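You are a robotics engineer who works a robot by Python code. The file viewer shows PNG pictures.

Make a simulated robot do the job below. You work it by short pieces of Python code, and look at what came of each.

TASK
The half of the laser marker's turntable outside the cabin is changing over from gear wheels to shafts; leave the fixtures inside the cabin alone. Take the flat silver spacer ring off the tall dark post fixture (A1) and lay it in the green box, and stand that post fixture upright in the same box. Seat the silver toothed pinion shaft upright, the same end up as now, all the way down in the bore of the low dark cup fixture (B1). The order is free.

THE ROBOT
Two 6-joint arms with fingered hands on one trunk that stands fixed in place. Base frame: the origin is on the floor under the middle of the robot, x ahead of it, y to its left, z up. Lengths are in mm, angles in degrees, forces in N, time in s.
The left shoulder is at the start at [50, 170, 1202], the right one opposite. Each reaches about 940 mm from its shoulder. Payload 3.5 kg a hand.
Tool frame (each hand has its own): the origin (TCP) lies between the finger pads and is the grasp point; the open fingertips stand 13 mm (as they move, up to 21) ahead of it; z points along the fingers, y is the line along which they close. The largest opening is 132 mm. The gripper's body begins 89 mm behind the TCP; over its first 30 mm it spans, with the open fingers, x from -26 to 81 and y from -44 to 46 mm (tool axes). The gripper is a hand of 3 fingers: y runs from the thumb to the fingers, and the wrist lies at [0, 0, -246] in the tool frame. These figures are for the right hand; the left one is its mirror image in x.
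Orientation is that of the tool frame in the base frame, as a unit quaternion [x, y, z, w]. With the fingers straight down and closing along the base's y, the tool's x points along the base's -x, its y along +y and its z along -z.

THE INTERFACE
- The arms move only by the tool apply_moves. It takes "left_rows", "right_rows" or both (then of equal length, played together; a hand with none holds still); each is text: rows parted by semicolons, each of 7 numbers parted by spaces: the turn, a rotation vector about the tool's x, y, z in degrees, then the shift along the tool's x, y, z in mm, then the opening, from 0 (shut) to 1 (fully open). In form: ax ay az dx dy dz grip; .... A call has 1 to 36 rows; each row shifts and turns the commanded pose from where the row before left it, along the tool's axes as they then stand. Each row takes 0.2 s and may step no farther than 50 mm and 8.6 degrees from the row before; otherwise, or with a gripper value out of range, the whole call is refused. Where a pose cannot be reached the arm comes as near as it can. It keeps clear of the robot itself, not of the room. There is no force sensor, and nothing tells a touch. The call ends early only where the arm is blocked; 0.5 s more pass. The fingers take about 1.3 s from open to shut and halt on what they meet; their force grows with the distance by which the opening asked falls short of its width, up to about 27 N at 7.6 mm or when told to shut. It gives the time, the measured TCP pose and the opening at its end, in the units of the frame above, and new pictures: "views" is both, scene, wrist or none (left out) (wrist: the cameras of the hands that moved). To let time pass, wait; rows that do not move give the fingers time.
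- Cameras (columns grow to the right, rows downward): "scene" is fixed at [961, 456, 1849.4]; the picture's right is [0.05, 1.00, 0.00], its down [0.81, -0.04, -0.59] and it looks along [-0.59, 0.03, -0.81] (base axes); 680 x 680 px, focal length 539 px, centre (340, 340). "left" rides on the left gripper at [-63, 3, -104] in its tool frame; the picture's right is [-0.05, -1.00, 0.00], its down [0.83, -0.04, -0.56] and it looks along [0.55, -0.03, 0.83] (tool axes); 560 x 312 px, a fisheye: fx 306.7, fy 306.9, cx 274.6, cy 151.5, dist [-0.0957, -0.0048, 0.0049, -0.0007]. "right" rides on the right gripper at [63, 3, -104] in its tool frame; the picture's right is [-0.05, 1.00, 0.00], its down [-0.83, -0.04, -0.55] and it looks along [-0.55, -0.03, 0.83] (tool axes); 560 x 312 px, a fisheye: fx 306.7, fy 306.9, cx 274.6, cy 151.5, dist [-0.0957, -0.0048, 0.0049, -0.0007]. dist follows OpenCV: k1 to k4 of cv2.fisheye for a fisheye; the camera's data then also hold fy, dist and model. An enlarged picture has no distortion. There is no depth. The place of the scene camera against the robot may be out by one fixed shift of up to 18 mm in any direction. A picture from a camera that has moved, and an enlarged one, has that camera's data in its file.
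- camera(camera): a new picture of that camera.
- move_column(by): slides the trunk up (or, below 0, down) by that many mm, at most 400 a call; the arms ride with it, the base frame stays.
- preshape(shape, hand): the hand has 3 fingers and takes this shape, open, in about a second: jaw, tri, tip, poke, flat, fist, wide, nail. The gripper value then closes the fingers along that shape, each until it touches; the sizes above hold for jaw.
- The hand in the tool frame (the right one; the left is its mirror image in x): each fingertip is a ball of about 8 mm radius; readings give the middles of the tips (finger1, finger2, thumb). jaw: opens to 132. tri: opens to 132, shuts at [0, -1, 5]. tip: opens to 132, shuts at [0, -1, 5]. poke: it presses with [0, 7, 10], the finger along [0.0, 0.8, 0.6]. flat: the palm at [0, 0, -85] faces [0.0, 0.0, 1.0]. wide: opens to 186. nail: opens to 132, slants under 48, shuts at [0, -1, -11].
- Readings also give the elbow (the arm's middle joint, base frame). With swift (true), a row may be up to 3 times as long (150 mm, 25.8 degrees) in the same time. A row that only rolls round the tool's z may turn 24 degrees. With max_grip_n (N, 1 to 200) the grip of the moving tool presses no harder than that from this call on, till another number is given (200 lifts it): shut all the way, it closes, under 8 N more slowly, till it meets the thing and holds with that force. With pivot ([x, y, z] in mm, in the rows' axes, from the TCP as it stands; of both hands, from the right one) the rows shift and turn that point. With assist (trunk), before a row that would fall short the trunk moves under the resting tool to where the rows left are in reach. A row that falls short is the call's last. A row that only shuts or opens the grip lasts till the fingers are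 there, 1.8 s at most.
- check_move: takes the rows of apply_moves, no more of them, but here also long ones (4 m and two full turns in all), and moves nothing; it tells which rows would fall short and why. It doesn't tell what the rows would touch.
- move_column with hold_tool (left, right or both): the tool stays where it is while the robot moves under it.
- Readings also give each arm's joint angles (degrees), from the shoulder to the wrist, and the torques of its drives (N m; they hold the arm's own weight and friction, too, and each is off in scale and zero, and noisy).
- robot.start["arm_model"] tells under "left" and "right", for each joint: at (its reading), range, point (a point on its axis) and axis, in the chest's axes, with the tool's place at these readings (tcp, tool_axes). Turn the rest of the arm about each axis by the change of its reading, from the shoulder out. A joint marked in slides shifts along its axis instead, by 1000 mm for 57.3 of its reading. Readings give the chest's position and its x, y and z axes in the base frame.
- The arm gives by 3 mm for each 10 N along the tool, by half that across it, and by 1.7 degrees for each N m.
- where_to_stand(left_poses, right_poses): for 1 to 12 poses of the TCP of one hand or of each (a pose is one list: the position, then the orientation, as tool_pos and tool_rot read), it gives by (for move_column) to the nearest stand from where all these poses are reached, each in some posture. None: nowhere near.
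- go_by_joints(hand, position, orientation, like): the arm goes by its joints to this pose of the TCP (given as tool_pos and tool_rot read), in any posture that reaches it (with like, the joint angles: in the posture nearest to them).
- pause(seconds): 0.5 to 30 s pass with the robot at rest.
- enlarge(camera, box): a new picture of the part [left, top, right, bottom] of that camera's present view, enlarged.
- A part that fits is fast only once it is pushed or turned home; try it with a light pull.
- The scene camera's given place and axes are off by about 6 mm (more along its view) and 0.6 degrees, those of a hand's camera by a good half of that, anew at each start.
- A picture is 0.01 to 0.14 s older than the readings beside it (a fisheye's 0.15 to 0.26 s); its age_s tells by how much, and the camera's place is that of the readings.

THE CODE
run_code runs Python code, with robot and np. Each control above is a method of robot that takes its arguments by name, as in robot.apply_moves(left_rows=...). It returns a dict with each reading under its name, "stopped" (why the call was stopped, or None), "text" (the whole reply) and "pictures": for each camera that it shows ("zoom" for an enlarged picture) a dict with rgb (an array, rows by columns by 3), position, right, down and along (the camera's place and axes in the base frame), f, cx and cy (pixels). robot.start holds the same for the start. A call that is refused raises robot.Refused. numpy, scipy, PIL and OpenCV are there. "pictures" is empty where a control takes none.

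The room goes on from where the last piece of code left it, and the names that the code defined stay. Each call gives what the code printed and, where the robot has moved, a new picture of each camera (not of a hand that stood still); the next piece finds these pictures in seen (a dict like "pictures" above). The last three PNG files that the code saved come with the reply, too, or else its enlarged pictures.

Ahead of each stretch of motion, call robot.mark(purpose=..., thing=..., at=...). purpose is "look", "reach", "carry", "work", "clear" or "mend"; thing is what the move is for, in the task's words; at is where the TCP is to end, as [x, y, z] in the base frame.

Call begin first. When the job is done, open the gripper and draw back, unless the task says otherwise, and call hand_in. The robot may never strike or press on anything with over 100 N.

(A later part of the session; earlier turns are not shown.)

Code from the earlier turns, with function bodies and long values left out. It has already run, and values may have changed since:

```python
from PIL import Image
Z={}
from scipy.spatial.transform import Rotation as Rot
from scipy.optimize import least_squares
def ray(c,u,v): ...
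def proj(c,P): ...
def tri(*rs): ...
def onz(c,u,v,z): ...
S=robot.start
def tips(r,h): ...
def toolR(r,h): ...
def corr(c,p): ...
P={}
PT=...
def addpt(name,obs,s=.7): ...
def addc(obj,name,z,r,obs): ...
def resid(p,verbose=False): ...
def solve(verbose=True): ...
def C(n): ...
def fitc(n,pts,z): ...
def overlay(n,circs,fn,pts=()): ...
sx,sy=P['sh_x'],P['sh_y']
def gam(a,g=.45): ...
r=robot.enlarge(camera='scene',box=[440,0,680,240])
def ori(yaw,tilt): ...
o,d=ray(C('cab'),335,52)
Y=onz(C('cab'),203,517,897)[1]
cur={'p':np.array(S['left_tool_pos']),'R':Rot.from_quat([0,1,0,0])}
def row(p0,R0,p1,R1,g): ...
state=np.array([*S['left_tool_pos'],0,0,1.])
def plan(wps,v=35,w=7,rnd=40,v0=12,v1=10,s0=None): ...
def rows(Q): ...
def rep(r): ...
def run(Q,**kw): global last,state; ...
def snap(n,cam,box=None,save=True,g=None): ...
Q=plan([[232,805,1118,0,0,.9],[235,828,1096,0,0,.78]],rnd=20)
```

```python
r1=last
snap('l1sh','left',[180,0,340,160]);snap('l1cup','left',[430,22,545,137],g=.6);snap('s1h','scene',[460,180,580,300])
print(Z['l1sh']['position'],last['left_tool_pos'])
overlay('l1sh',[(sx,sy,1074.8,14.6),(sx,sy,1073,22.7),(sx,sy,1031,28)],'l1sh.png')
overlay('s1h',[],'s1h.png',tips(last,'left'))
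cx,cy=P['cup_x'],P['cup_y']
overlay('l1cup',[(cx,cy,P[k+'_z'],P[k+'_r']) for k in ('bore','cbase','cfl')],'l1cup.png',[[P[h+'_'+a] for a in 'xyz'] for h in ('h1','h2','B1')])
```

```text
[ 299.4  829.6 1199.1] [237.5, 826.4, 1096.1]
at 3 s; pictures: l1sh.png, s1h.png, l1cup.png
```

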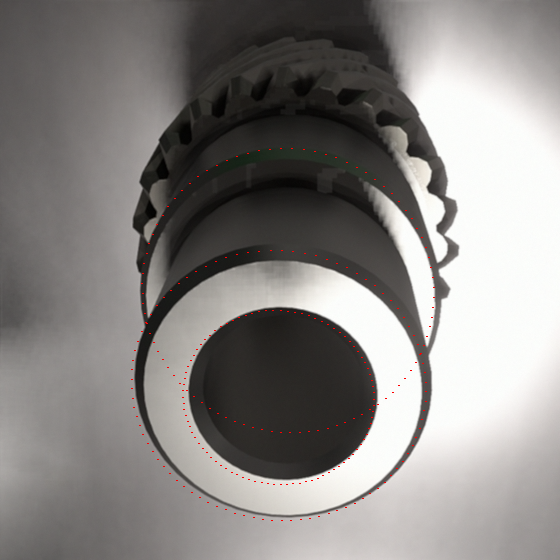

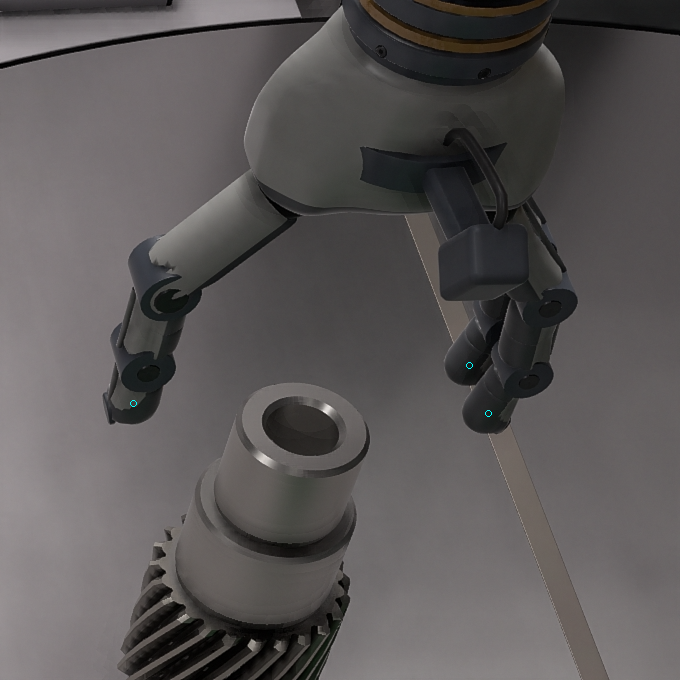

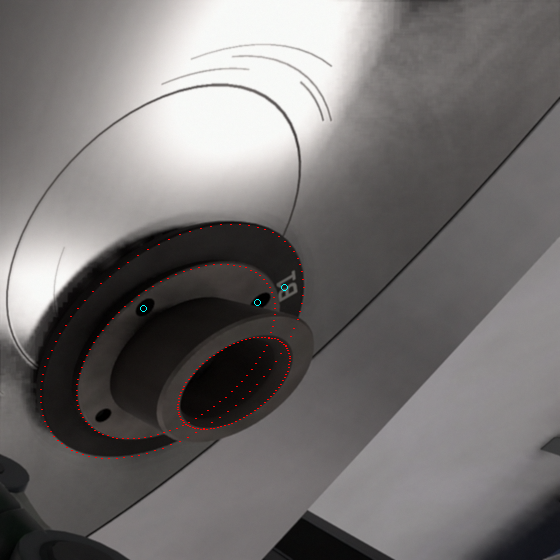

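```python
addc('sh','shin',0,0,[('l1sh',[(189,390),(377,395),(281,307),(285,479)])])
addc('sh','shtop',1074.8,21,[('l1sh',[(144,385),(422,388),(280,261),(285,515)]),('shaft',[(342,160),(483,168),(410,213)])])
addc('cup','bore',0,0,[('l1cup',[(180,410),(262,338),(292,360),(207,429)])])
PT+=[('l1cup',(260,299),'h1',1),('l1cup',(145,307),'h2',1)]
T1=tips(last,'left');PT+=[('s1h',(136,401),T1[2],1.5),('s1h',(486,411),T1[0],1.5),('s1h',(467,363),T1[1],1.5)]
solve(False)
sx,sy=P['sh_x'],P['sh_y']
off=np.array([1.8,-1.5,0])  # measured minus commanded
tgt=np.array([sx,sy-0.5,1054])-off
print(tgt)
Q=plan([[*tgt,0,0,.55]],v=20)
run(Q)
```

```text
code6:62: RuntimeWarning: invalid value encountered in sqrt
  P.update(zip(ks,s.x));sd=np.sqrt(np.diag(np.linalg.pinv(s.jac.T@s.jac)))
scene_tx=12.35±3.0; scene_ty=1.03±4.9; scene_tz=-8.49±3.2; scene_rx=-0.56±0.2; scene_ry=-0.23±0.2; scene_rz=-0.10±0.2; left_tx=2.44±0.9; left_ty=-4.91±1.0; left_tz=-3.59±1.0; left_rx=0.35±0.2; left_ry=-0.03±0.2; left_rz=0.28±0.2; right_tx=1.19±0.9; right_ty=-0.63±1.0; right_tz=1.03±1.0; right_rx=0.22±0.3; right_ry=-0.02±0.2; right_rz=0.02±0.2; h1_x=254.72±1.5; h1_y=515.05±0.9; h1_z=922.78±2.1; h2_x=248.43±1.4; h2_y=581.22±0.9; h2_z=923.40±2.0; B1_x=262.07±1.7; B1_y=496.23±1.1; B1_z=915.25±2.6; A1_x=649.21±1.6; A1_y=545.07±2.0; A1_z=915.43±3.7; s1_x=591.32±1.4; s1_y=508.97±1.5; s1_z=914.09±3.2; mm_x=593.42±1.7; mm_y=524.78±2.0; mm_z=1030.67±3.0; cup_x=217.97±1.3; cup_y=545.04±0.7; sh_x=236.52±0.9; sh_y=828.56±0.7; post_x=605.94±0.0; post_y=526.05±nan; bore_z=964.29±1.7; bore_r=26.51±0.2; cbase_z=915.39±2.0; cbase_r=74.41±0.3; cfl_z=921.30±1.9; cfl_r=55.23±0.3; shin_z=1075.56±1.2; shin_r=14.46±0.2; shtop_z=1075.49±1.2; shtop_r=21.06±0.2
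[ 234.7  829.6 1054. ]
stopped None t 4.2 pos [234.6, 827.9, 1055.8] err [-0.1 -1.7  1.8] roterr [-0.11, 0.11, 0.0] w 77.7
 tips [[-11.7, 44.7, 4.4], [12.8, 45.4, 4.8], [0.4, -47.8, 3.6]] 
 q [74.3, 98.5, 0.0, 15.5, 0.0, -98.6, 15.7] tq [0.19, 17.31, 0.84, 2.68, -0.06, -0.04, 0.06] chest [0.0, 2.1, 1201.2]
at 4 s; pictures: scene, left
```

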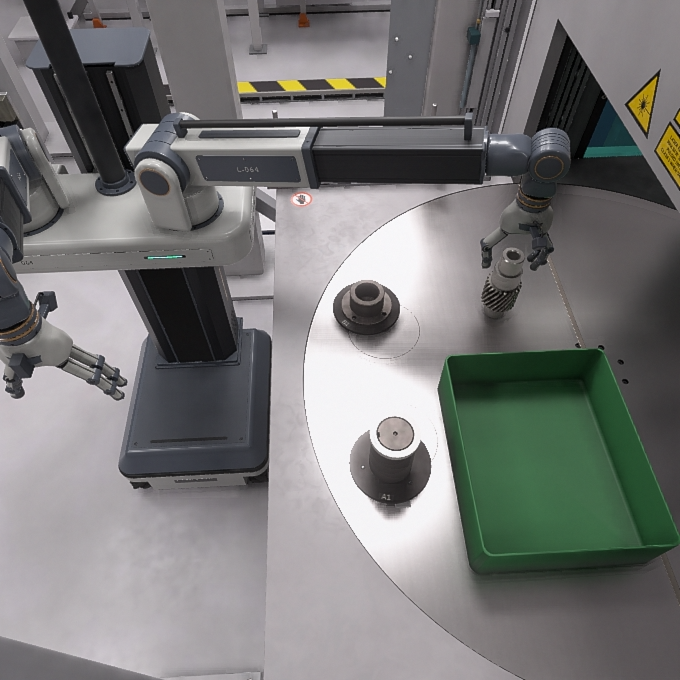

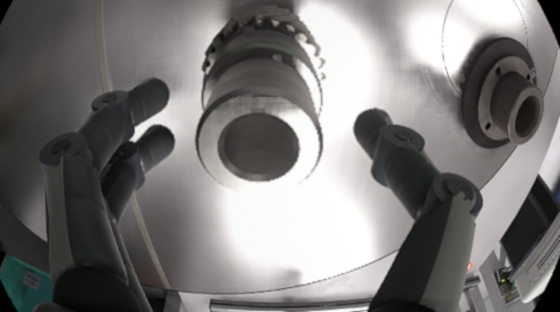

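```python
snap('l2sh','left',[175,25,345,195],g=.7)
print(Z['l2sh']['position'],last['left_tool_pos'])
overlay('l2sh',[(sx,sy,1075.5,14.5),(sx,sy,1075.5,21.06)],'a.png')
```

```text
[ 297.4  831.7 1159.7] [234.6, 827.9, 1055.8]
at 4 s; pictures: l2sh.png, a.png
```

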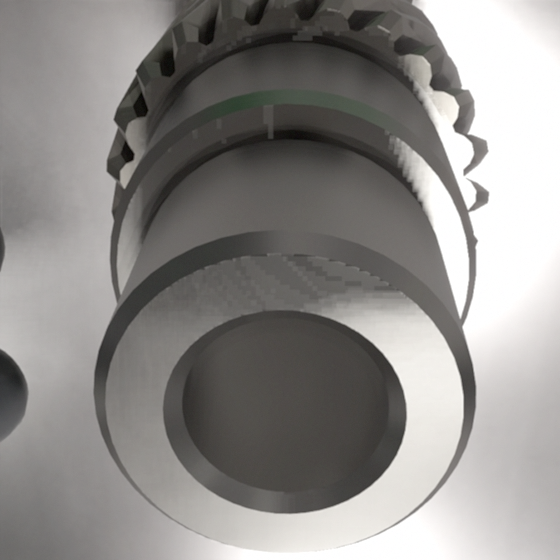

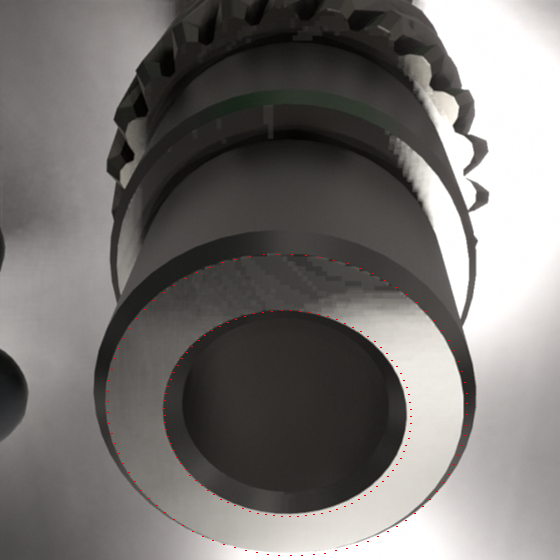

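```python
a=state.copy();b=a+[1.7,0,-1.5,0,0,0];b[5]=.45;c=b.copy();c[5]=0
run(np.array([a,b,c]))
snap('l3sh','left',[175,25,345,195],g=.7)
print(Z['l3sh']['position'])
overlay('l3sh',[(sx,sy,1075.5,14.5),(sx,sy,1075.5,21.06)],'l3sh.png')
snap('s3h','scene',[455,205,575,325])
```

```text
stopped None t 6.5 pos [236.7, 829.6, 1052.7] err [0.3 0.  0.2] roterr [-0.11, 0.11, -0.11] w 38.1
 tips [[-11.3, 25.1, 5.2], [12.6, 27.5, 4.4], [0.0, -28.0, 3.5]] 
 q [74.2, 98.4, 0.0, 15.5, 0.0, -98.4, 15.7] tq [0.56, 17.59, 0.5, 3.38, -0.1, -0.1, 0.08] chest [0.0, 2.2, 1201.2]
[ 299.9  831.1 1157.3]
at 6 s; pictures: scene, left, l3sh.png, s3h.png
```

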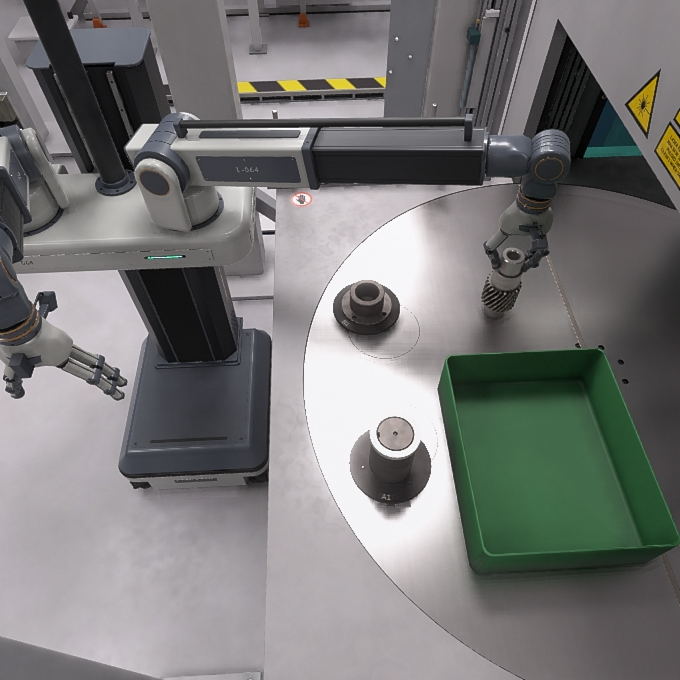

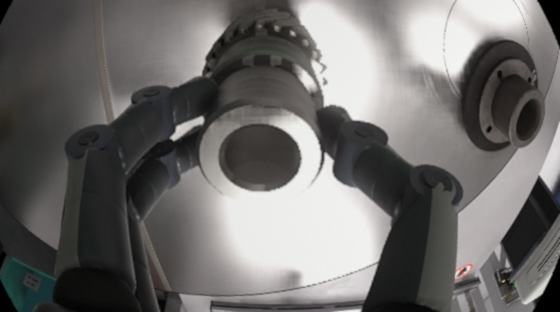

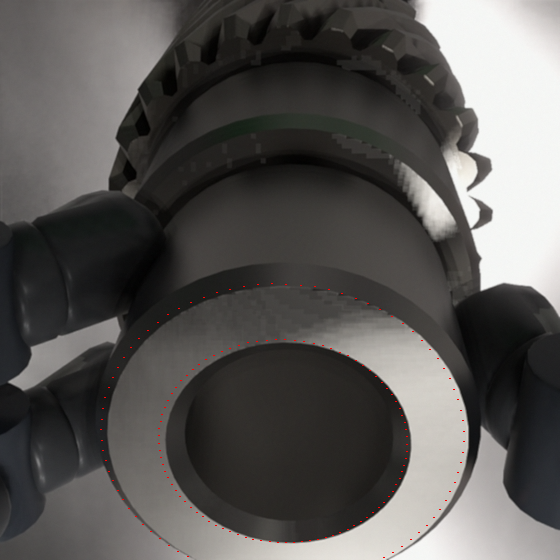

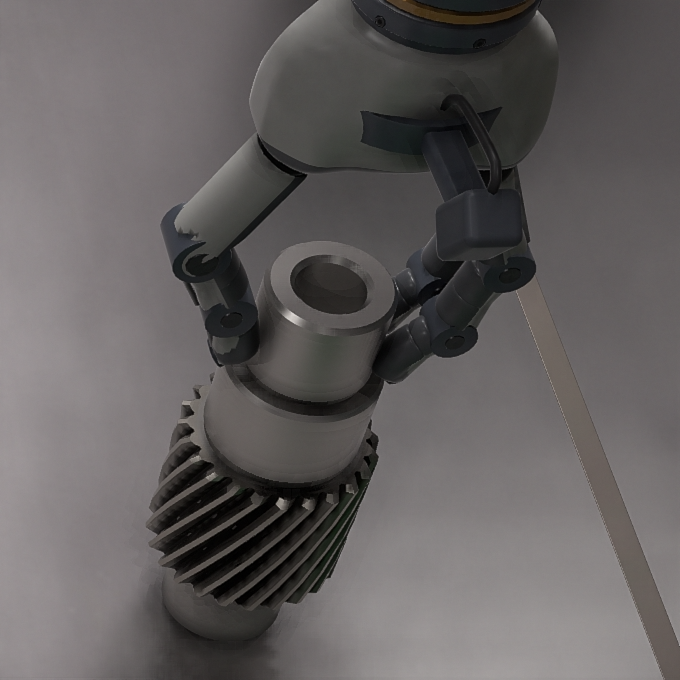

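```python
robot.mark(purpose='carry',thing='pinion shaft',at=[218,545,1077])
Q=plan([[state[0],state[1],1078,0,0,0]],v=9,v0=6,v1=8)
run(Q)
snap('l4sh','left',[175,25,345,195],g=.7)
print(Z['l4sh']['position'])
snap('s4h','scene',[455,205,575,325])
```

```text
stopped None t 8.0 pos [234.6, 828.0, 1081.6] err [-1.8 -1.6  3.6] roterr [0.0, 0.0, 0.0] w 17.6
 tips [[-12.0, 4.4, -0.5], [11.6, 4.6, -1.2], [-0.1, -1.8, -5.2]] 
 q [74.3, 100.6, 0.0, 15.7, 0.0, -100.6, 15.7] tq [0.42, 13.15, 0.25, 3.16, -0.01, -0.06, 0.06] chest [0.0, 2.1, 1201.4]
[ 297.3  831.6 1187. ]
at 8 s; pictures: scene, left, l4sh.png, s4h.png
```

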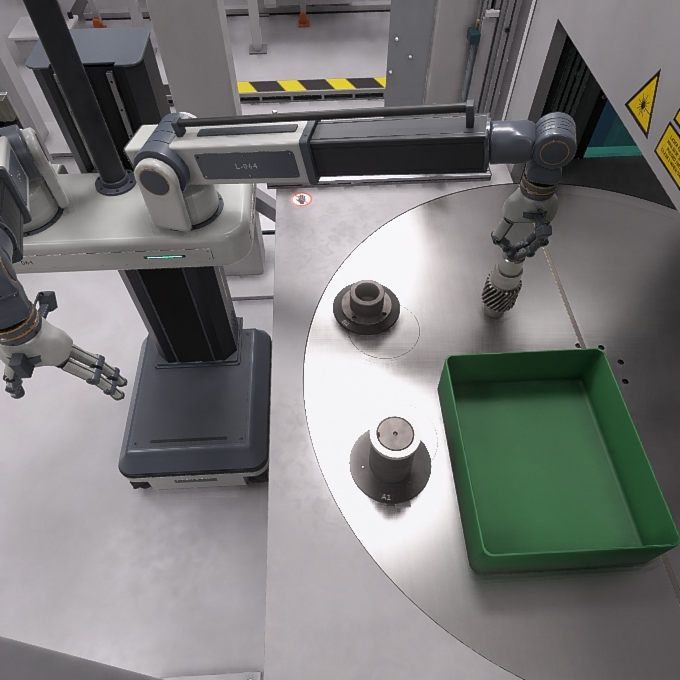

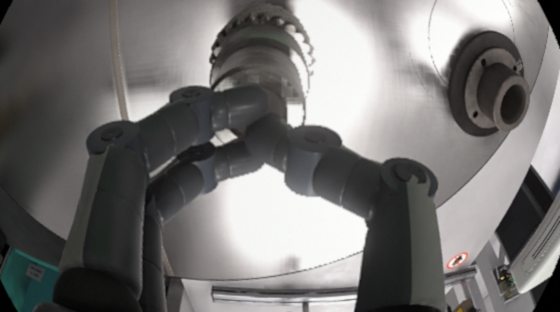

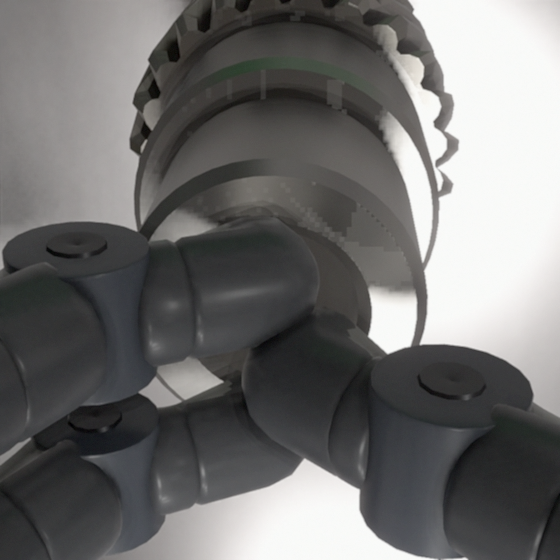

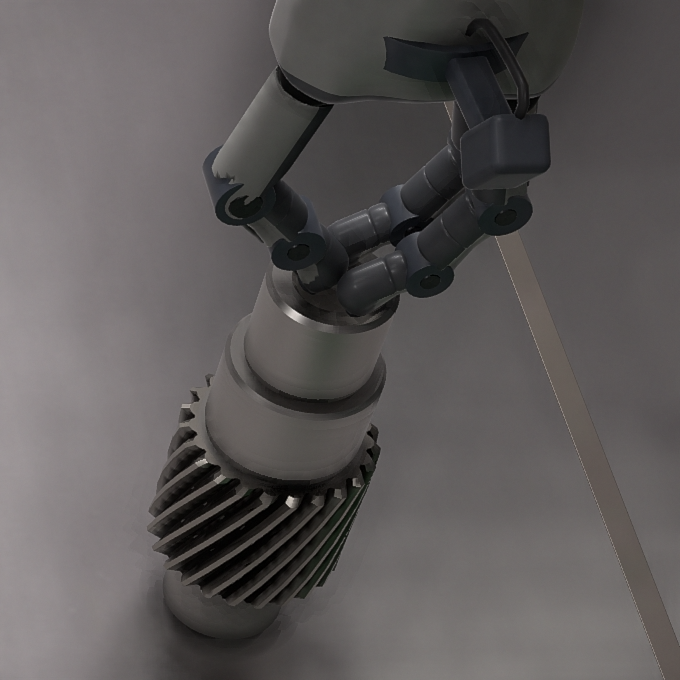

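```python
c0=corr(Z['left0'],P);R0=toolR(S,'left');p0=Z['left0']['position']-R0@np.array([-63,3,-104])
def toolpt(uv,x):
    o,d=ray(c0,*uv);o=R0.T@(o-p0);d=R0.T@d
    return o+d*(x-o[0])/d[0]
obs={132:[(59,150),(83,103),(453,189),(441,143)],101:[(52,151),(93,104),(463,193),(424,140)],78:[(58,148),(108,101),(459,190),(402,134)],38:[(88,138),(149,93),(437,177),(367,129)]}
for w,o in obs.items():print(w,[toolpt(uv,x)[1:] for uv,x in zip(o,(-22,-22,-11,-11))])
# from the scene picture with the hand closed on the journal
def toolpt2(n,uv,x,r,pos):
    R=toolR(r,'left');o,d=ray(C(n),*uv);o=R.T@(o-pos);d=R.T@d
    return o+d*(x-o[0])/d[0]
p3=np.array([236.9,828,1054])
for nm,uv,x in [('tPIP',(199,264),-11),('tDIP',(231,320),-11),('fPIP',(511,274),-22),('fDIP',(454,342),-22),('thumb root in',(303,177),-10),('thumb root out',(262,140),-10),('palm',(350,170),-22),('body L',(250,90),0),('body R',(558,60),0)]:
    print(nm,toolpt2('s3h',uv,x,S,p3))
snap('s4w','scene',[470,90,600,220])
snap('s4b','scene',[260,130,500,370])
```

```text
132 [array([ 56., -53.]), array([ 65.9, -22.6]), array([-57.9, -50. ]), array([-66.8, -23.5])]
101 [array([ 58.7, -53.7]), array([ 59.9, -24. ]), array([-61.2, -52.1]), array([-59.2, -22.2])]
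78 [array([ 57.1, -52. ]), array([ 54., -22.]), array([-60.2, -50.6]), array([-50.8, -18.9])]
38 [array([ 48.1, -46.5]), array([ 39.3, -16.4]), array([-54.3, -44.1]), array([-37.3, -16.9])]
tPIP [-11.  -53.9 -46. ]
tDIP [-11.  -36.6 -18. ]
fPIP [-22.   49.5 -46.3]
fDIP [-22.   39.4 -14.1]
thumb root in [-10.  -27.5 -83.2]
thumb root out [ -10.   -45.1 -100.4]
palm [-22.  -18.4 -97.1]
body L [   0.   -49.7 -112.9]
body R [   0.    48.2 -120.4]
at 8 s; pictures: s4w.png, s4b.png
```

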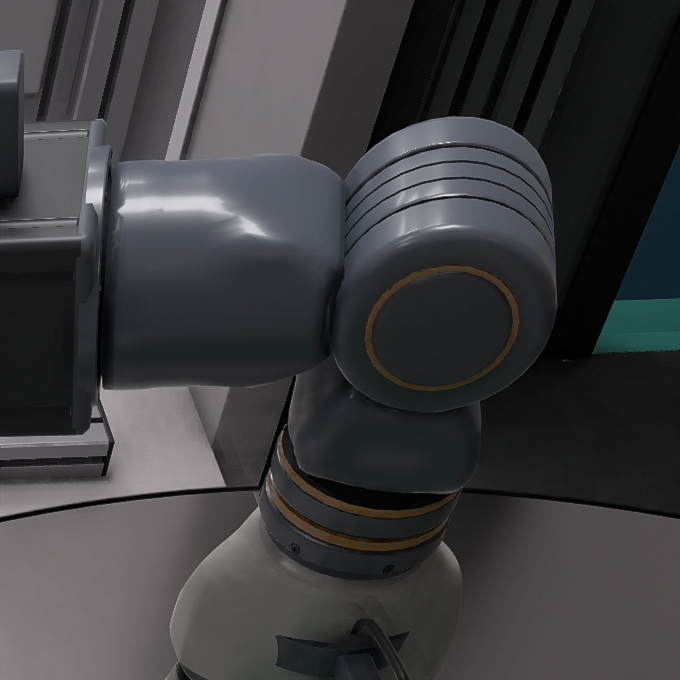

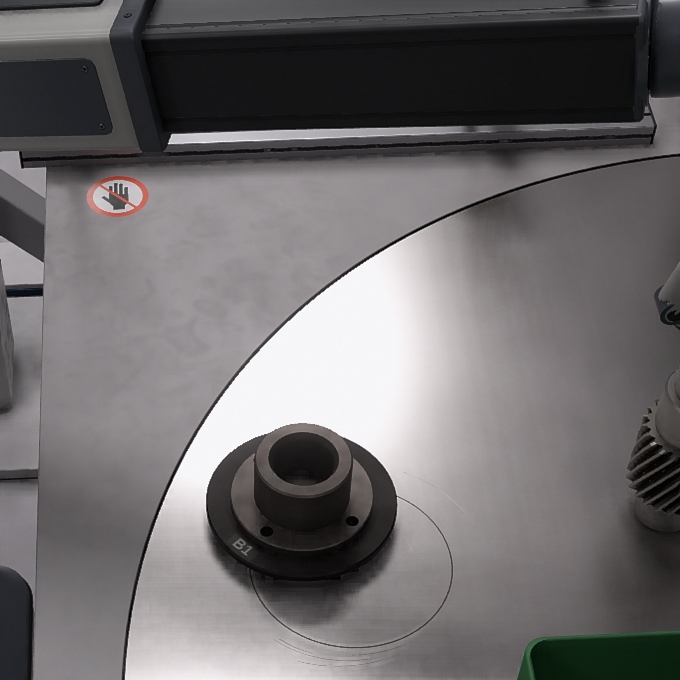

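```python
AM=S['arm_model']['left'];CH=np.array(S['chest position']);IDX=[0,1,3,4,5,6]
def fk(q6,pts=False):
    q=np.array(AM['at']);q[IDX]=q6;R=np.eye(3);t=np.zeros(3);J=[];A=[]
    for i in IDX:
        a=np.array(AM['axis'][i]);a=a/np.linalg.norm(a);p=np.array(AM['point'][i]);dq=q[i]-AM['at'][i]
        if AM['slides'][i]: t=t+R@a*dq/57.3*1000
        else:
            Ri=Rot.from_rotvec(np.radians(dq)*a).as_matrix();t=t+R@(p-Ri@p);R=R@Ri
        J.append(R@p+t+CH);A.append(R@a)
    T=R@np.array(AM['tcp'])+t+CH;Rt=R@np.array(AM['tool_axes']).T
    return (T,Rt,J,A) if pts else (T,Rt)
def ik(p,R,q0):
    def f(q):
        T,Rt=fk(q);return np.r_[T-p,Rot.from_matrix(Rt@R.as_matrix().T).as_rotvec(degrees=True)*5]
    return least_squares(f,q0).x
def simq(Q,q=None,show=True):
    q=np.array(last['left_joint angles'])[IDX] if q is None else q
    for s in Q:
        q=ik(s[:3],ori(*s[3:5]),q);T,Rt,J,A=fk(q,True)
        if show:print(s,q,'wrist',J[4])
    return q
T,Rt,J,A=fk(np.array(last['left_joint angles'])[IDX],True);print(T,J[4],A[4])
o,d=ray(C('s4w'),443,328)
s=np.linalg.lstsq(np.stack([d,-A[4]],1),J[4]-o,rcond=None);print('housing face offset',s[0],s[1])
o,d=ray(C('s4w'),450,118);print(proj(C('s4w'),[J[4]+A[4]*k+np.array([0,0,34]) for k in (-30,-40,-50)]))
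cs=[(sx,sy,1075.5,21),(sx,sy,1034,26.5),(sx,sy,997,36),(sx,sy,943,36),(sx,sy,902.5,22.5)]
overlay('s4h',cs,'a.png');overlay('l2sh',cs[:3],'b.png')
def along(yaw):return np.array([np.cos(np.radians(yaw)),np.sin(np.radians(yaw)),0])
Y1=25;Y2=-12
G=np.array([sx,sy,974])+42*along(Y1)
Qa=plan([[sx,sy,1092,0,3,.9],[*(np.array([sx,sy,1070])+10*along(Y1)),Y1*.8,70,1],[*(np.array([sx,sy,1010])+22*along(Y1)),Y1,90,1],[*G,Y1,90,1]],rnd=25)
q=simq(Qa)
H=np.array([218,545,1060])+42*along(Y2)
Qb=plan([[*(G+[0,0,80]),Y1,90,0],[*H,Y2,90,0],[*(H-[0,0,66]),Y2,90,0]],s0=Qa[-1])
q=simq(Qb,q)
print(robot.check_move(left_rows=rows(np.vstack([Qa[::2],Qb[::2]])))['text'])
```

```text
[ 234.   827.5 1084.2] [ 233.9  827.2 1330.5] [ 1.  -0.3  0. ]
housing face offset [942.2  35.7] [6.]
[[468.7  99.9]
 [468.4  81.7]
 [468.1  63.7]]
[ 236.4  829.6 1078.     0.     0.     0. ] [  74.1  100.1   15.8   -0.  -100.1   15.9] wrist [ 236.4  829.5 1324.3]
[ 236.5  828.9 1087.7    0.1    2.4    0.6] [  74.9  100.9   15.7    2.3 -100.3   15.6] wrist [ 226.4  828.8 1333.8]
[ 237.   828.8 1090.7    1.     6.4    0.9] [ 76.3 101.1  15.5   6.2 -99.5  15.8] wrist [ 209.8  828.3 1335.5]
[ 237.7  829.1 1089.1    2.7   12.     0.9] [ 78.2 100.7  15.   11.7 -97.6  16.4] wrist [ 186.8  826.7 1330. ]
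[ 238.6  829.5 1086.9    4.6   18.5    0.9] [ 80.3 100.1  14.5  18.  -95.1  16.7] wrist [ 160.6  823.2 1320.4]
[ 239.5  830.  1084.7    6.6   25.1    0.9] [ 82.4  99.1  13.8  24.3 -92.4  16.7] wrist [ 135.6  817.9 1307.7]
[ 240.4  830.4 1082.6    8.6   31.7    0.9] [ 84.4  97.9  13.2  30.6 -89.4  16.2] wrist [ 112.3  811.  1292. ]
[ 241.3  830.8 1080.4   10.5   38.3    1. ] [ 86.2  96.4  12.5  37.  -86.3  15.3] wrist [  91.1  802.8 1273.6]
[ 242.2  831.2 1078.2   12.5   44.9    1. ] [ 87.9  94.6  11.8  43.5 -83.1  13.7] wrist [  72.4  793.5 1252.6]
[ 243.1  831.6 1076.1   14.5   51.5    1. ] [ 89.3  92.5  11.1  50.1 -79.8  11.6] wrist [  56.4  783.3 1229.3]
[ 244.   832.  1073.9   16.5   58.1    1. ] [ 90.6  90.1  10.4  57.  -76.7   8.7] wrist [  43.4  772.8 1204. ]
[ 244.9  832.5 1071.7   18.4   64.7    1. ] [ 91.5  87.5   9.9  64.3 -73.7   5.1] wrist [  33.6  762.  1177. ]
[ 246.6  833.2 1064.3   20.3   71.3    1. ] [ 92.1  84.2   9.4  72.2 -71.    0.2] wrist [  27.7  752.2 1143.1]
[ 249.9  834.8 1046.2   22.    77.9    1. ] [ 92.3  79.6   9.4  80.9 -68.8  -6.5] wrist [  26.6  744.6 1097.8]
[ 253.   836.3 1028.9   23.4   83.7    1. ] [ 92.1  75.5   9.6  89.  -67.8 -13. ] wrist [  28.4  738.9 1056. ]
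[ 257.2  838.2 1011.5   24.6   88.4    1. ] [ 91.6  71.9  10.   95.8 -67.7 -18.8] wrist [  33.4  735.7 1018.4]
[264.5 841.6 994.   25.   90.    1. ] [ 90.8  69.8  10.5  98.7 -67.4 -21.9] wrist [ 41.3 737.5 994.1]
[270.7 844.5 981.7  25.   90.    1. ] [ 90.2  68.8  10.9  99.4 -67.  -23.1] wrist [ 47.5 740.4 981.8]
[274.6 846.3 974.   25.   90.    1. ] [ 89.8  68.2  11.2  99.9 -66.7 -23.8] wrist [ 51.4 742.2 974. ]
[274.6 846.3 974.   25.   90.    1. ] [ 89.8  68.2  11.2  99.9 -66.7 -23.8] wrist [ 51.4 742.2 974. ]
[274.6 846.3 985.7  25.   90.    0.9] [ 89.8  69.2  11.   99.4 -66.5 -22.7] wrist [ 51.4 742.2 985.7]
[ 274.6  846.3 1005.9   25.    90.     0.6] [ 89.8  71.   10.6  98.7 -66.3 -20.8] wrist [  51.4  742.2 1005.9]
[ 274.4  842.8 1034.2   24.6   90.     0.2] [ 89.9  73.5  10.   97.4 -66.4 -18. ] wrist [  50.4  740.3 1034.2]
[ 273.1  816.9 1053.8   21.5   90.     0. ] [ 90.6  75.    8.9  95.6 -69.8 -15.9] wrist [  43.9  726.6 1053.8]
[ 271.4  782.9 1055.2   17.4   90.     0. ] [ 91.4  74.7   7.9  94.3 -74.5 -15.8] wrist [  36.4  709.1 1055.3]
[ 269.7  748.8 1055.9   13.4   90.     0. ] [ 92.1  74.3   7.   93.  -79.2 -16. ] wrist [  30.1  691.9 1055.9]
[ 268.   714.8 1056.5    9.3   90.     0. ] [ 92.8  73.9   6.   91.8 -83.7 -16.2] wrist [  24.9  674.9 1056.6]
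[ 266.3  680.7 1057.2    5.2   90.     0. ] [ 93.3  73.4   5.1  90.5 -88.2 -16.5] wrist [  21.   658.2 1057.2]
[ 264.6  646.7 1057.9    1.2   90.     0. ] [ 93.8  72.9   4.2  89.2 -92.5 -17. ] wrist [  18.4  641.6 1057.9]
[ 262.9  612.6 1058.5   -2.9   90.     0. ] [ 94.1  72.4   3.3  87.9 -96.7 -17.6] wrist [  16.9  625.  1058.6]
[ 261.2  579.1 1059.2   -6.9   90.     0. ] [  94.3   71.9    2.4   86.5 -100.6  -18.4] wrist [  16.7  608.6 1059.2]
[ 259.8  550.6 1054.4  -10.3   90.     0. ] [  94.3   70.8    1.7   85.1 -103.8  -19.8] wrist [  17.5  594.6 1054.4]
[ 259.1  537.  1035.5  -11.9   90.     0. ] [  94.3   68.2    1.7   83.8 -105.   -22.5] wrist [  18.1  587.8 1035.5]
[ 259.1  536.3 1016.6  -12.    90.     0. ] [  94.3   66.     2.1   83.2 -104.9  -24.8] wrist [  18.2  587.5 1016.6]
[ 259.1  536.3 1002.7  -12.    90.     0. ] [  94.3   64.4    2.5   82.8 -104.7  -26.4] wrist [  18.2  587.5 1002.8]
[259.1 536.3 994.  -12.   90.    0. ] [  94.3   63.5    2.7   82.5 -104.5  -27.4] wrist [ 18.2 587.5 994. ]
every row is in reach
left fingertips at the last pose, as now bent (base frame): [[260.0, 540.0, 1007.0], [261.0, 541.0, 983.0], [257.0, 527.0, 995.0]]
at 8 s; pictures: scene, a.png, b.png
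```

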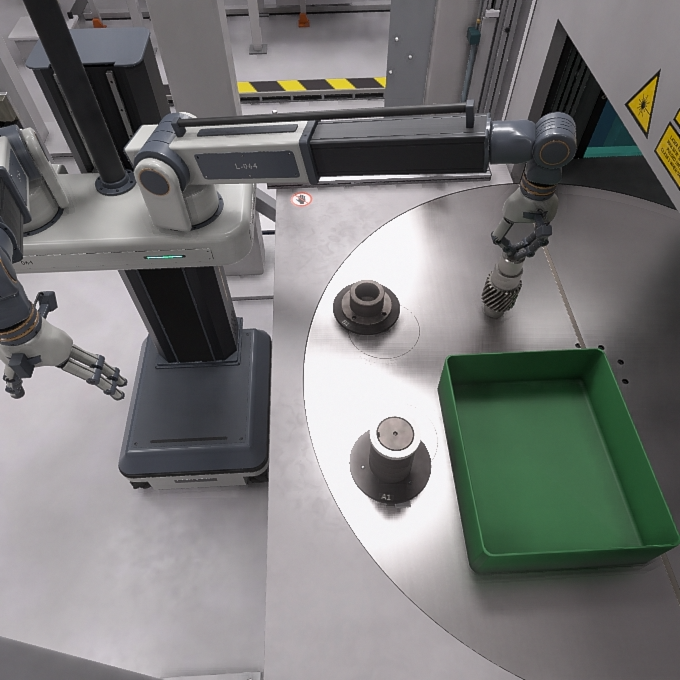

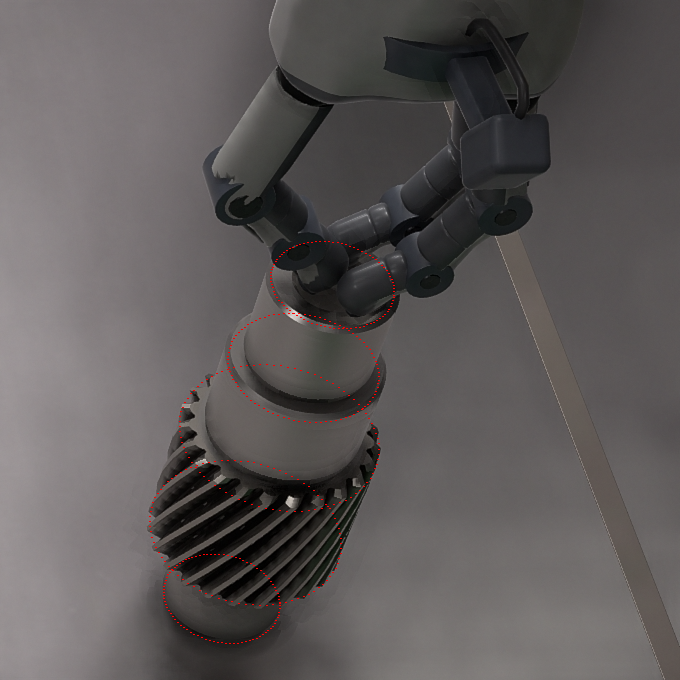

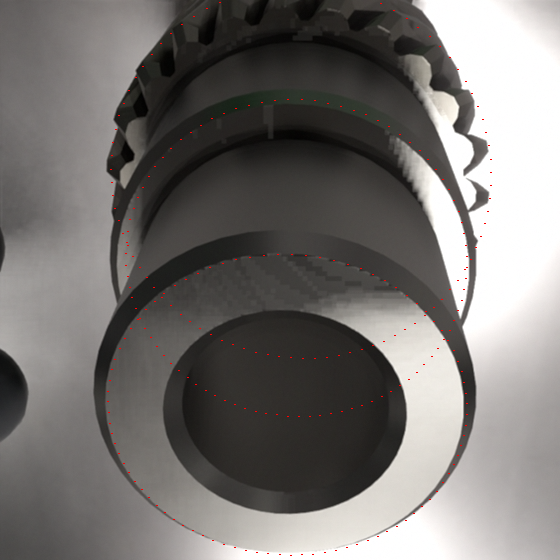

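```python
G0=np.array([sx,sy+.8,973])
Qa=plan([[sx,sy+1,1099,0,4,0],[sx,sy+1,1101,3,18,1],[*(np.array([sx,sy,1075])+8*along(Y1)),Y1*.8,70,1],[*(np.array([sx,sy,1010])+18*along(Y1)),Y1,90,1],[*(G0+30*along(Y1)),Y1,90,1]],rnd=20,w=6.5)
print(Qa[:6],len(Qa))
robot.mark(purpose='mend',thing='pinion shaft',at=list(map(float,G0+42*along(Y1))))
run(Qa)
snap('s5h','scene',[430,180,580,330])
snap('l5','left')
print(Z['l5']['position'])
```

```text
[[ 236.4  829.6 1078.     0.     0.     0. ]
 [ 236.5  829.6 1089.5    0.     2.2    0. ]
 [ 236.5  829.6 1098.7    0.5    6.     0.2]
 [ 236.5  829.6 1100.     1.6   11.3    0.5]
 [ 236.6  829.6 1100.5    3.    17.6    0.9]
 [ 237.3  829.8 1098.2    4.9   23.7    1. ]] 20
stopped None t 12.3 pos [264.6, 841.2, 973.8] err [ 0.9 -0.8  0.8] roterr [-0.1, 0.06, -0.09] w 131.5
 tips [[-12.4, 74.0, 5.2], [12.2, 74.0, 5.4], [0.2, -75.0, 3.4]] 
 q [91.0, 68.3, 0.0, 10.8, 99.3, -67.9, -23.4] tq [0.09, 13.95, 0.39, -9.12, 0.6, -0.37, 0.09] chest [-0.2, 2.0, 1201.2]
[ 169.9  799.4 1038.2]
at 12 s; pictures: scene, left, s5h.png, l5.png
```

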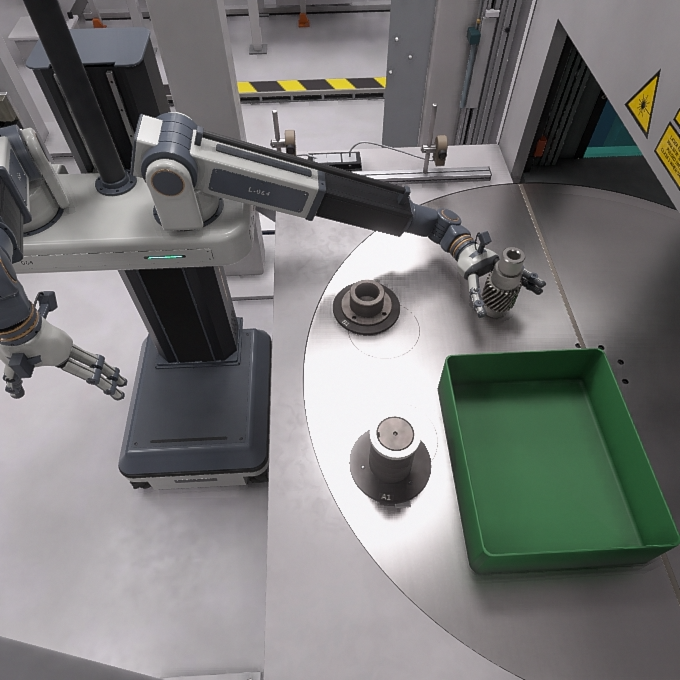

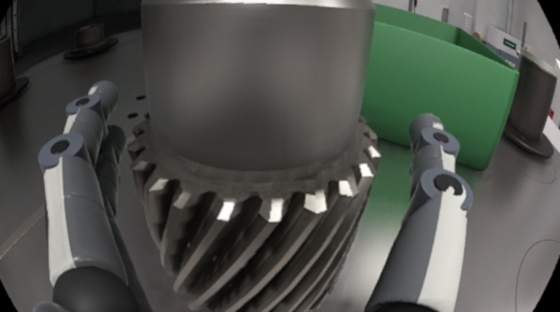

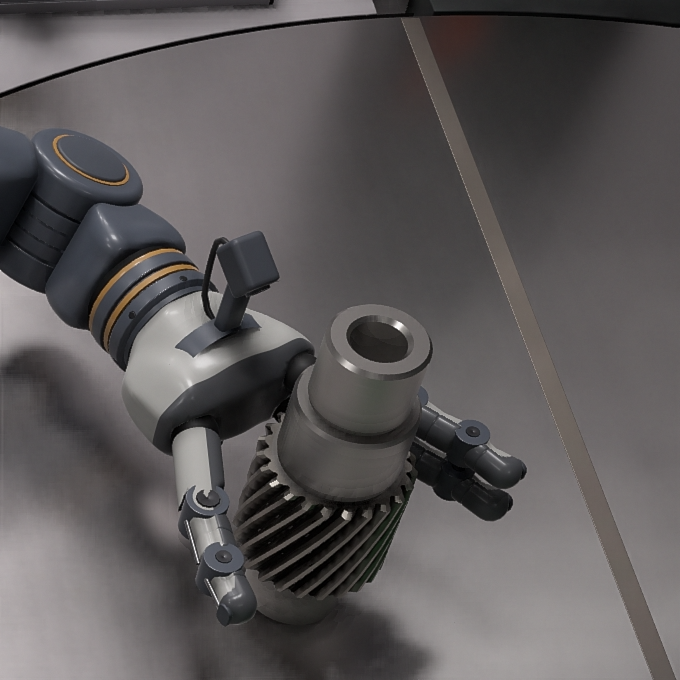

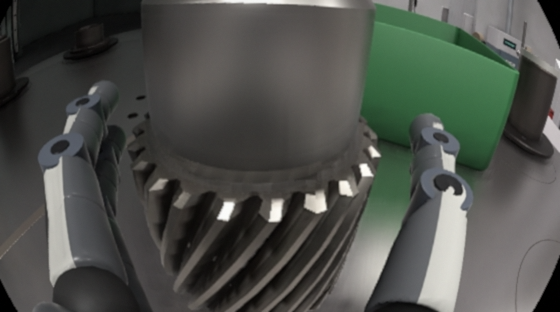

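```python
snap('l5z','left',[100,0,412,312],save=False)
cs=[(sx,sy,1075.5,21),(sx,sy,1033,28),(sx,sy,998,28),(sx,sy,997,35.5),(sx,sy,943,35.5),(sx,sy,902.5,22.5)]
overlay('s5h',cs,'a.png',tips(last,'left'));overlay('l5z',cs[1:5],'b.png')
R=toolR(last,'left');pc=Z['l5']['position']-R@np.array([-63,3,-104]);print(pc,R.T@(np.array([sx,sy,974])-pc))
```

```text
[265.4 840.4 975. ] [  1.1   1.5 -31.2]
at 12 s; pictures: a.png, b.png
```

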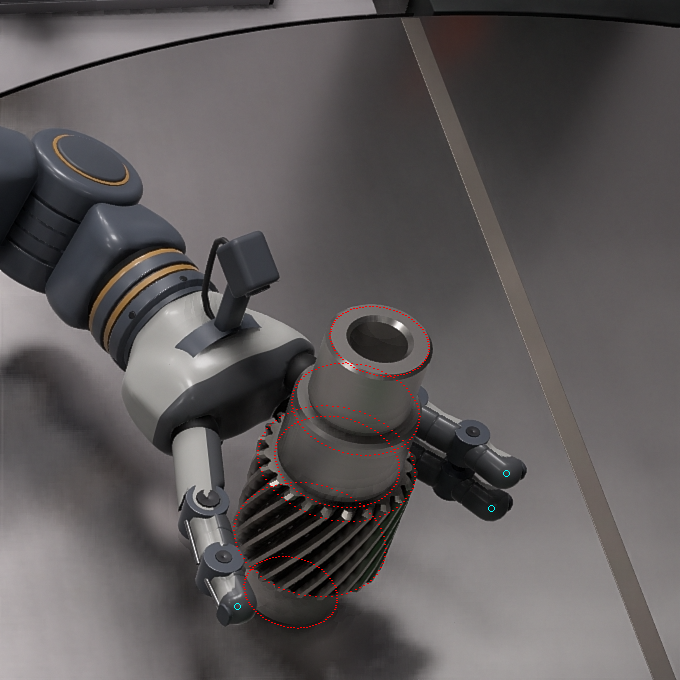

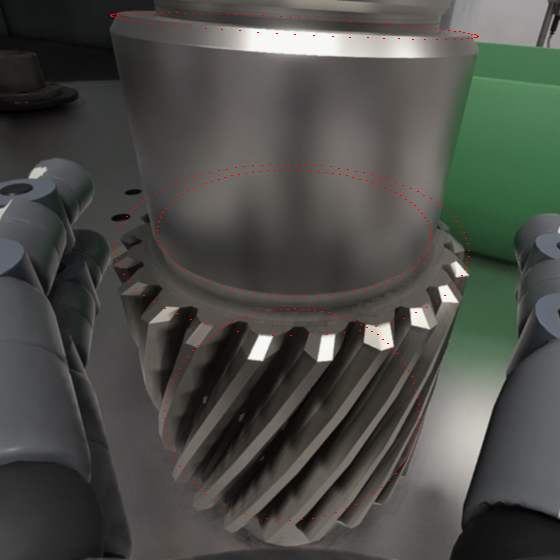

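```python
robot.mark(purpose='reach',thing='pinion shaft',at=[271,848,973])
a=state.copy();R=ori(*a[3:5]);b=a.copy();b[:3]+=R.apply([0.5,1.5,5]);b[5]=.8;c=a.copy();c[:3]+=R.apply([1,3,9.5]);c[5]=.6;d=c.copy();d[5]=0
run(np.array([a,b,c,d]))
snap('s6h','scene',[430,180,580,330],save=False)
snap('l6z','left',[100,0,412,312],save=False)
overlay('s6h',cs,'a.png',tips(last,'left'));overlay('l6z',cs[1:5],'b.png')
r6=last
```

```text
stopped None t 16.0 pos [270.5, 847.6, 974.3] err [-0.5 -1.2  2.3] roterr [-0.25, 0.03, -0.09] w 30.8
 tips [[-11.8, 16.5, 3.0], [12.5, 17.1, 2.5], [-0.7, -25.5, 3.4]] 
 q [90.3, 68.4, 0.0, 11.2, 99.5, -67.2, -23.3] tq [1.06, 13.95, 0.57, -9.82, 0.62, -0.44, 0.06] chest [0.1, 2.0, 1201.2]
at 16 s; pictures: scene, left, a.png, b.png
```

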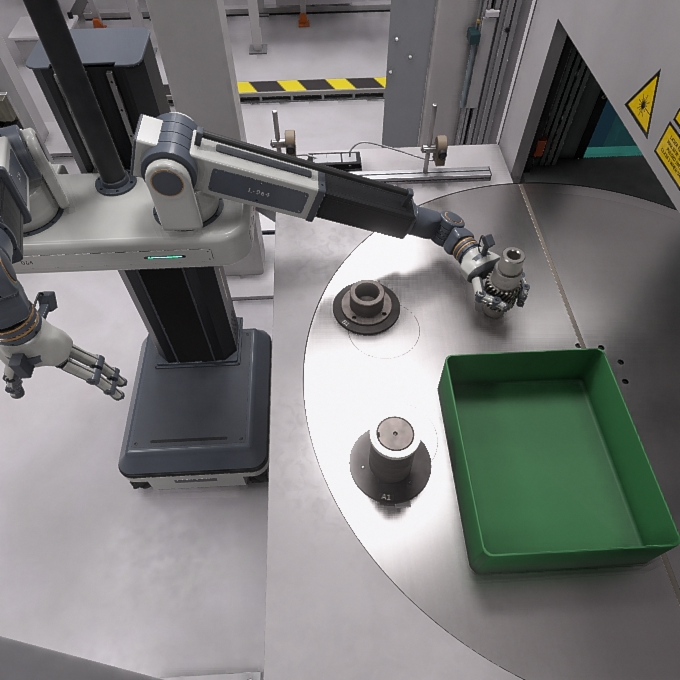

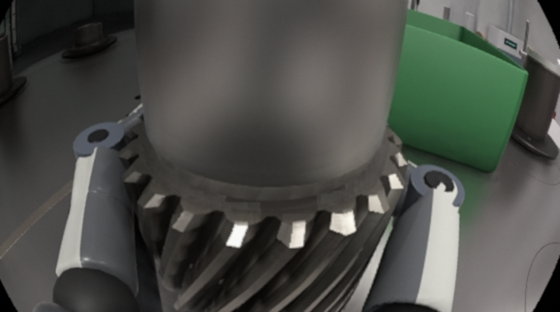

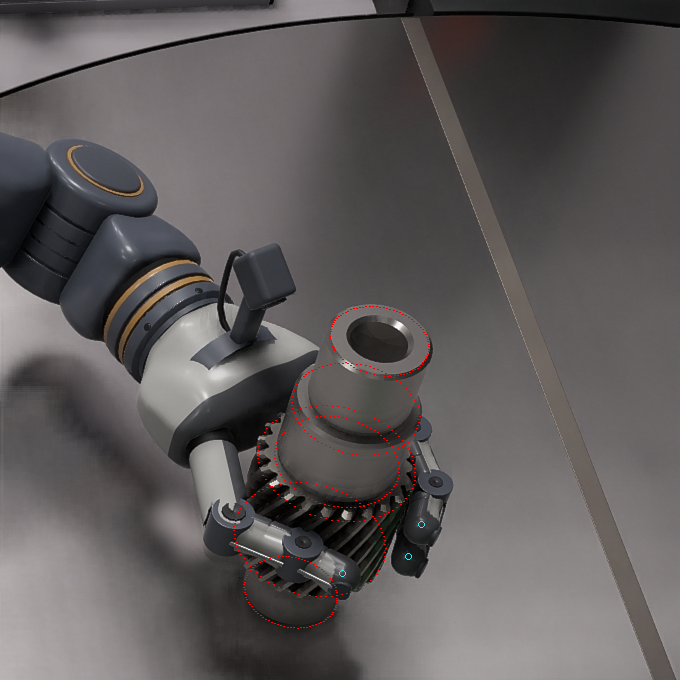

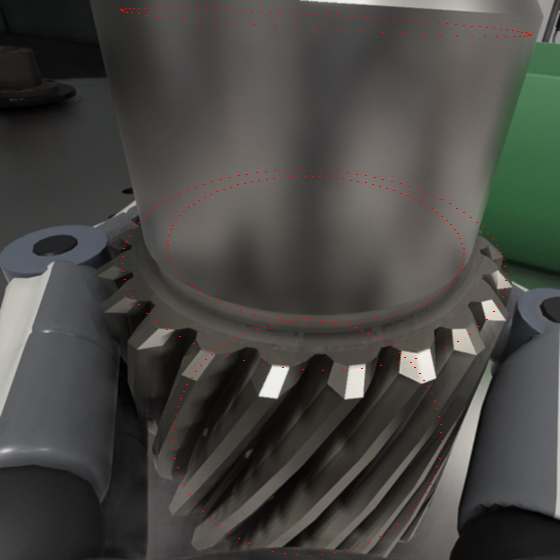

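```python
robot.mark(purpose='carry',thing='pinion shaft',at=[259,536,996])
a=state.copy();a[2]+=22
run(plan([a],v=8,v0=5,v1=8))
snap('s7h','scene',[430,180,580,330],save=False)
snap('l7z','left',[100,0,412,312],save=False)
dz=Z['l7z']['position']-Z['l6z']['position'];print(dz)
cs7=[(x+dz[0],y+dz[1],z+dz[2],r) for x,y,z,r in cs]
overlay('s7h',cs7,'a.png',tips(last,'left'));overlay('l7z',cs7[1:5],'b.png')
r7=last
```

```text
stopped None t 17.8 pos [270.6, 847.8, 994.7] err [-0.4 -1.   0.7] roterr [0.32, -0.68, -0.01] w 29.0
 tips [[-12.5, 10.8, 1.2], [11.6, 12.1, 0.8], [0.0, -21.5, 1.2]] 
 q [90.4, 70.1, 0.0, 10.7, 99.7, -67.1, -22.1] tq [0.62, 32.57, 0.28, -18.03, 5.4, -2.39, 0.11] chest [1.4, 5.3, 1200.6]
[ 0.2  0.1 20.3]
at 18 s; pictures: scene, left, a.png, b.png
```

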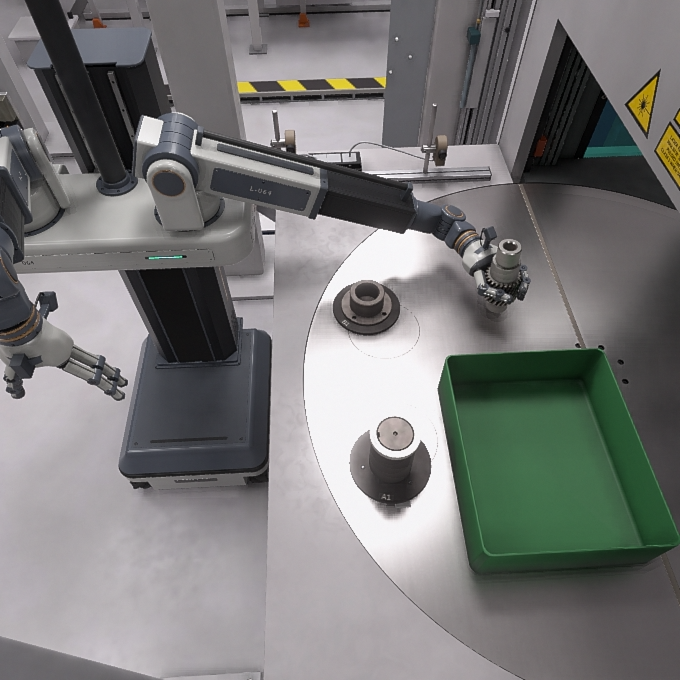

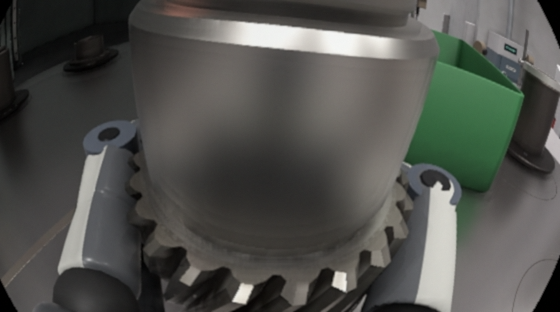

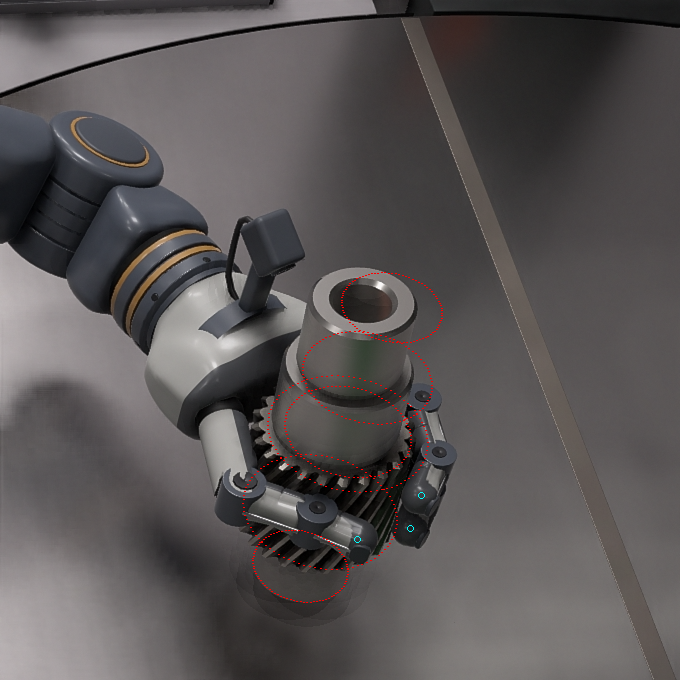

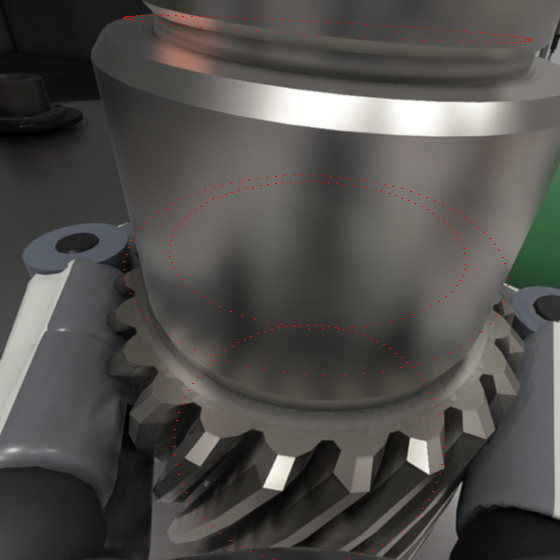

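```python
snap('s7z','scene',[462,230,552,320],g=.7)
snap('l7f','left',save=False)
Image.fromarray(gam(Z['l7f']['rgb'],.7)).resize((1120,624),Image.LANCZOS).save('l7f.png')
Image.fromarray(gam(Z['l5']['rgb'],.7)).resize((1120,624),Image.LANCZOS).save('l5f.png')
print(np.abs(Z['l7f']['rgb'].astype(float)-seen['left']['rgb']).mean())
```

```text
4.708779761904762
at 18 s; pictures: s7z.png, l7f.png, l5f.png
```

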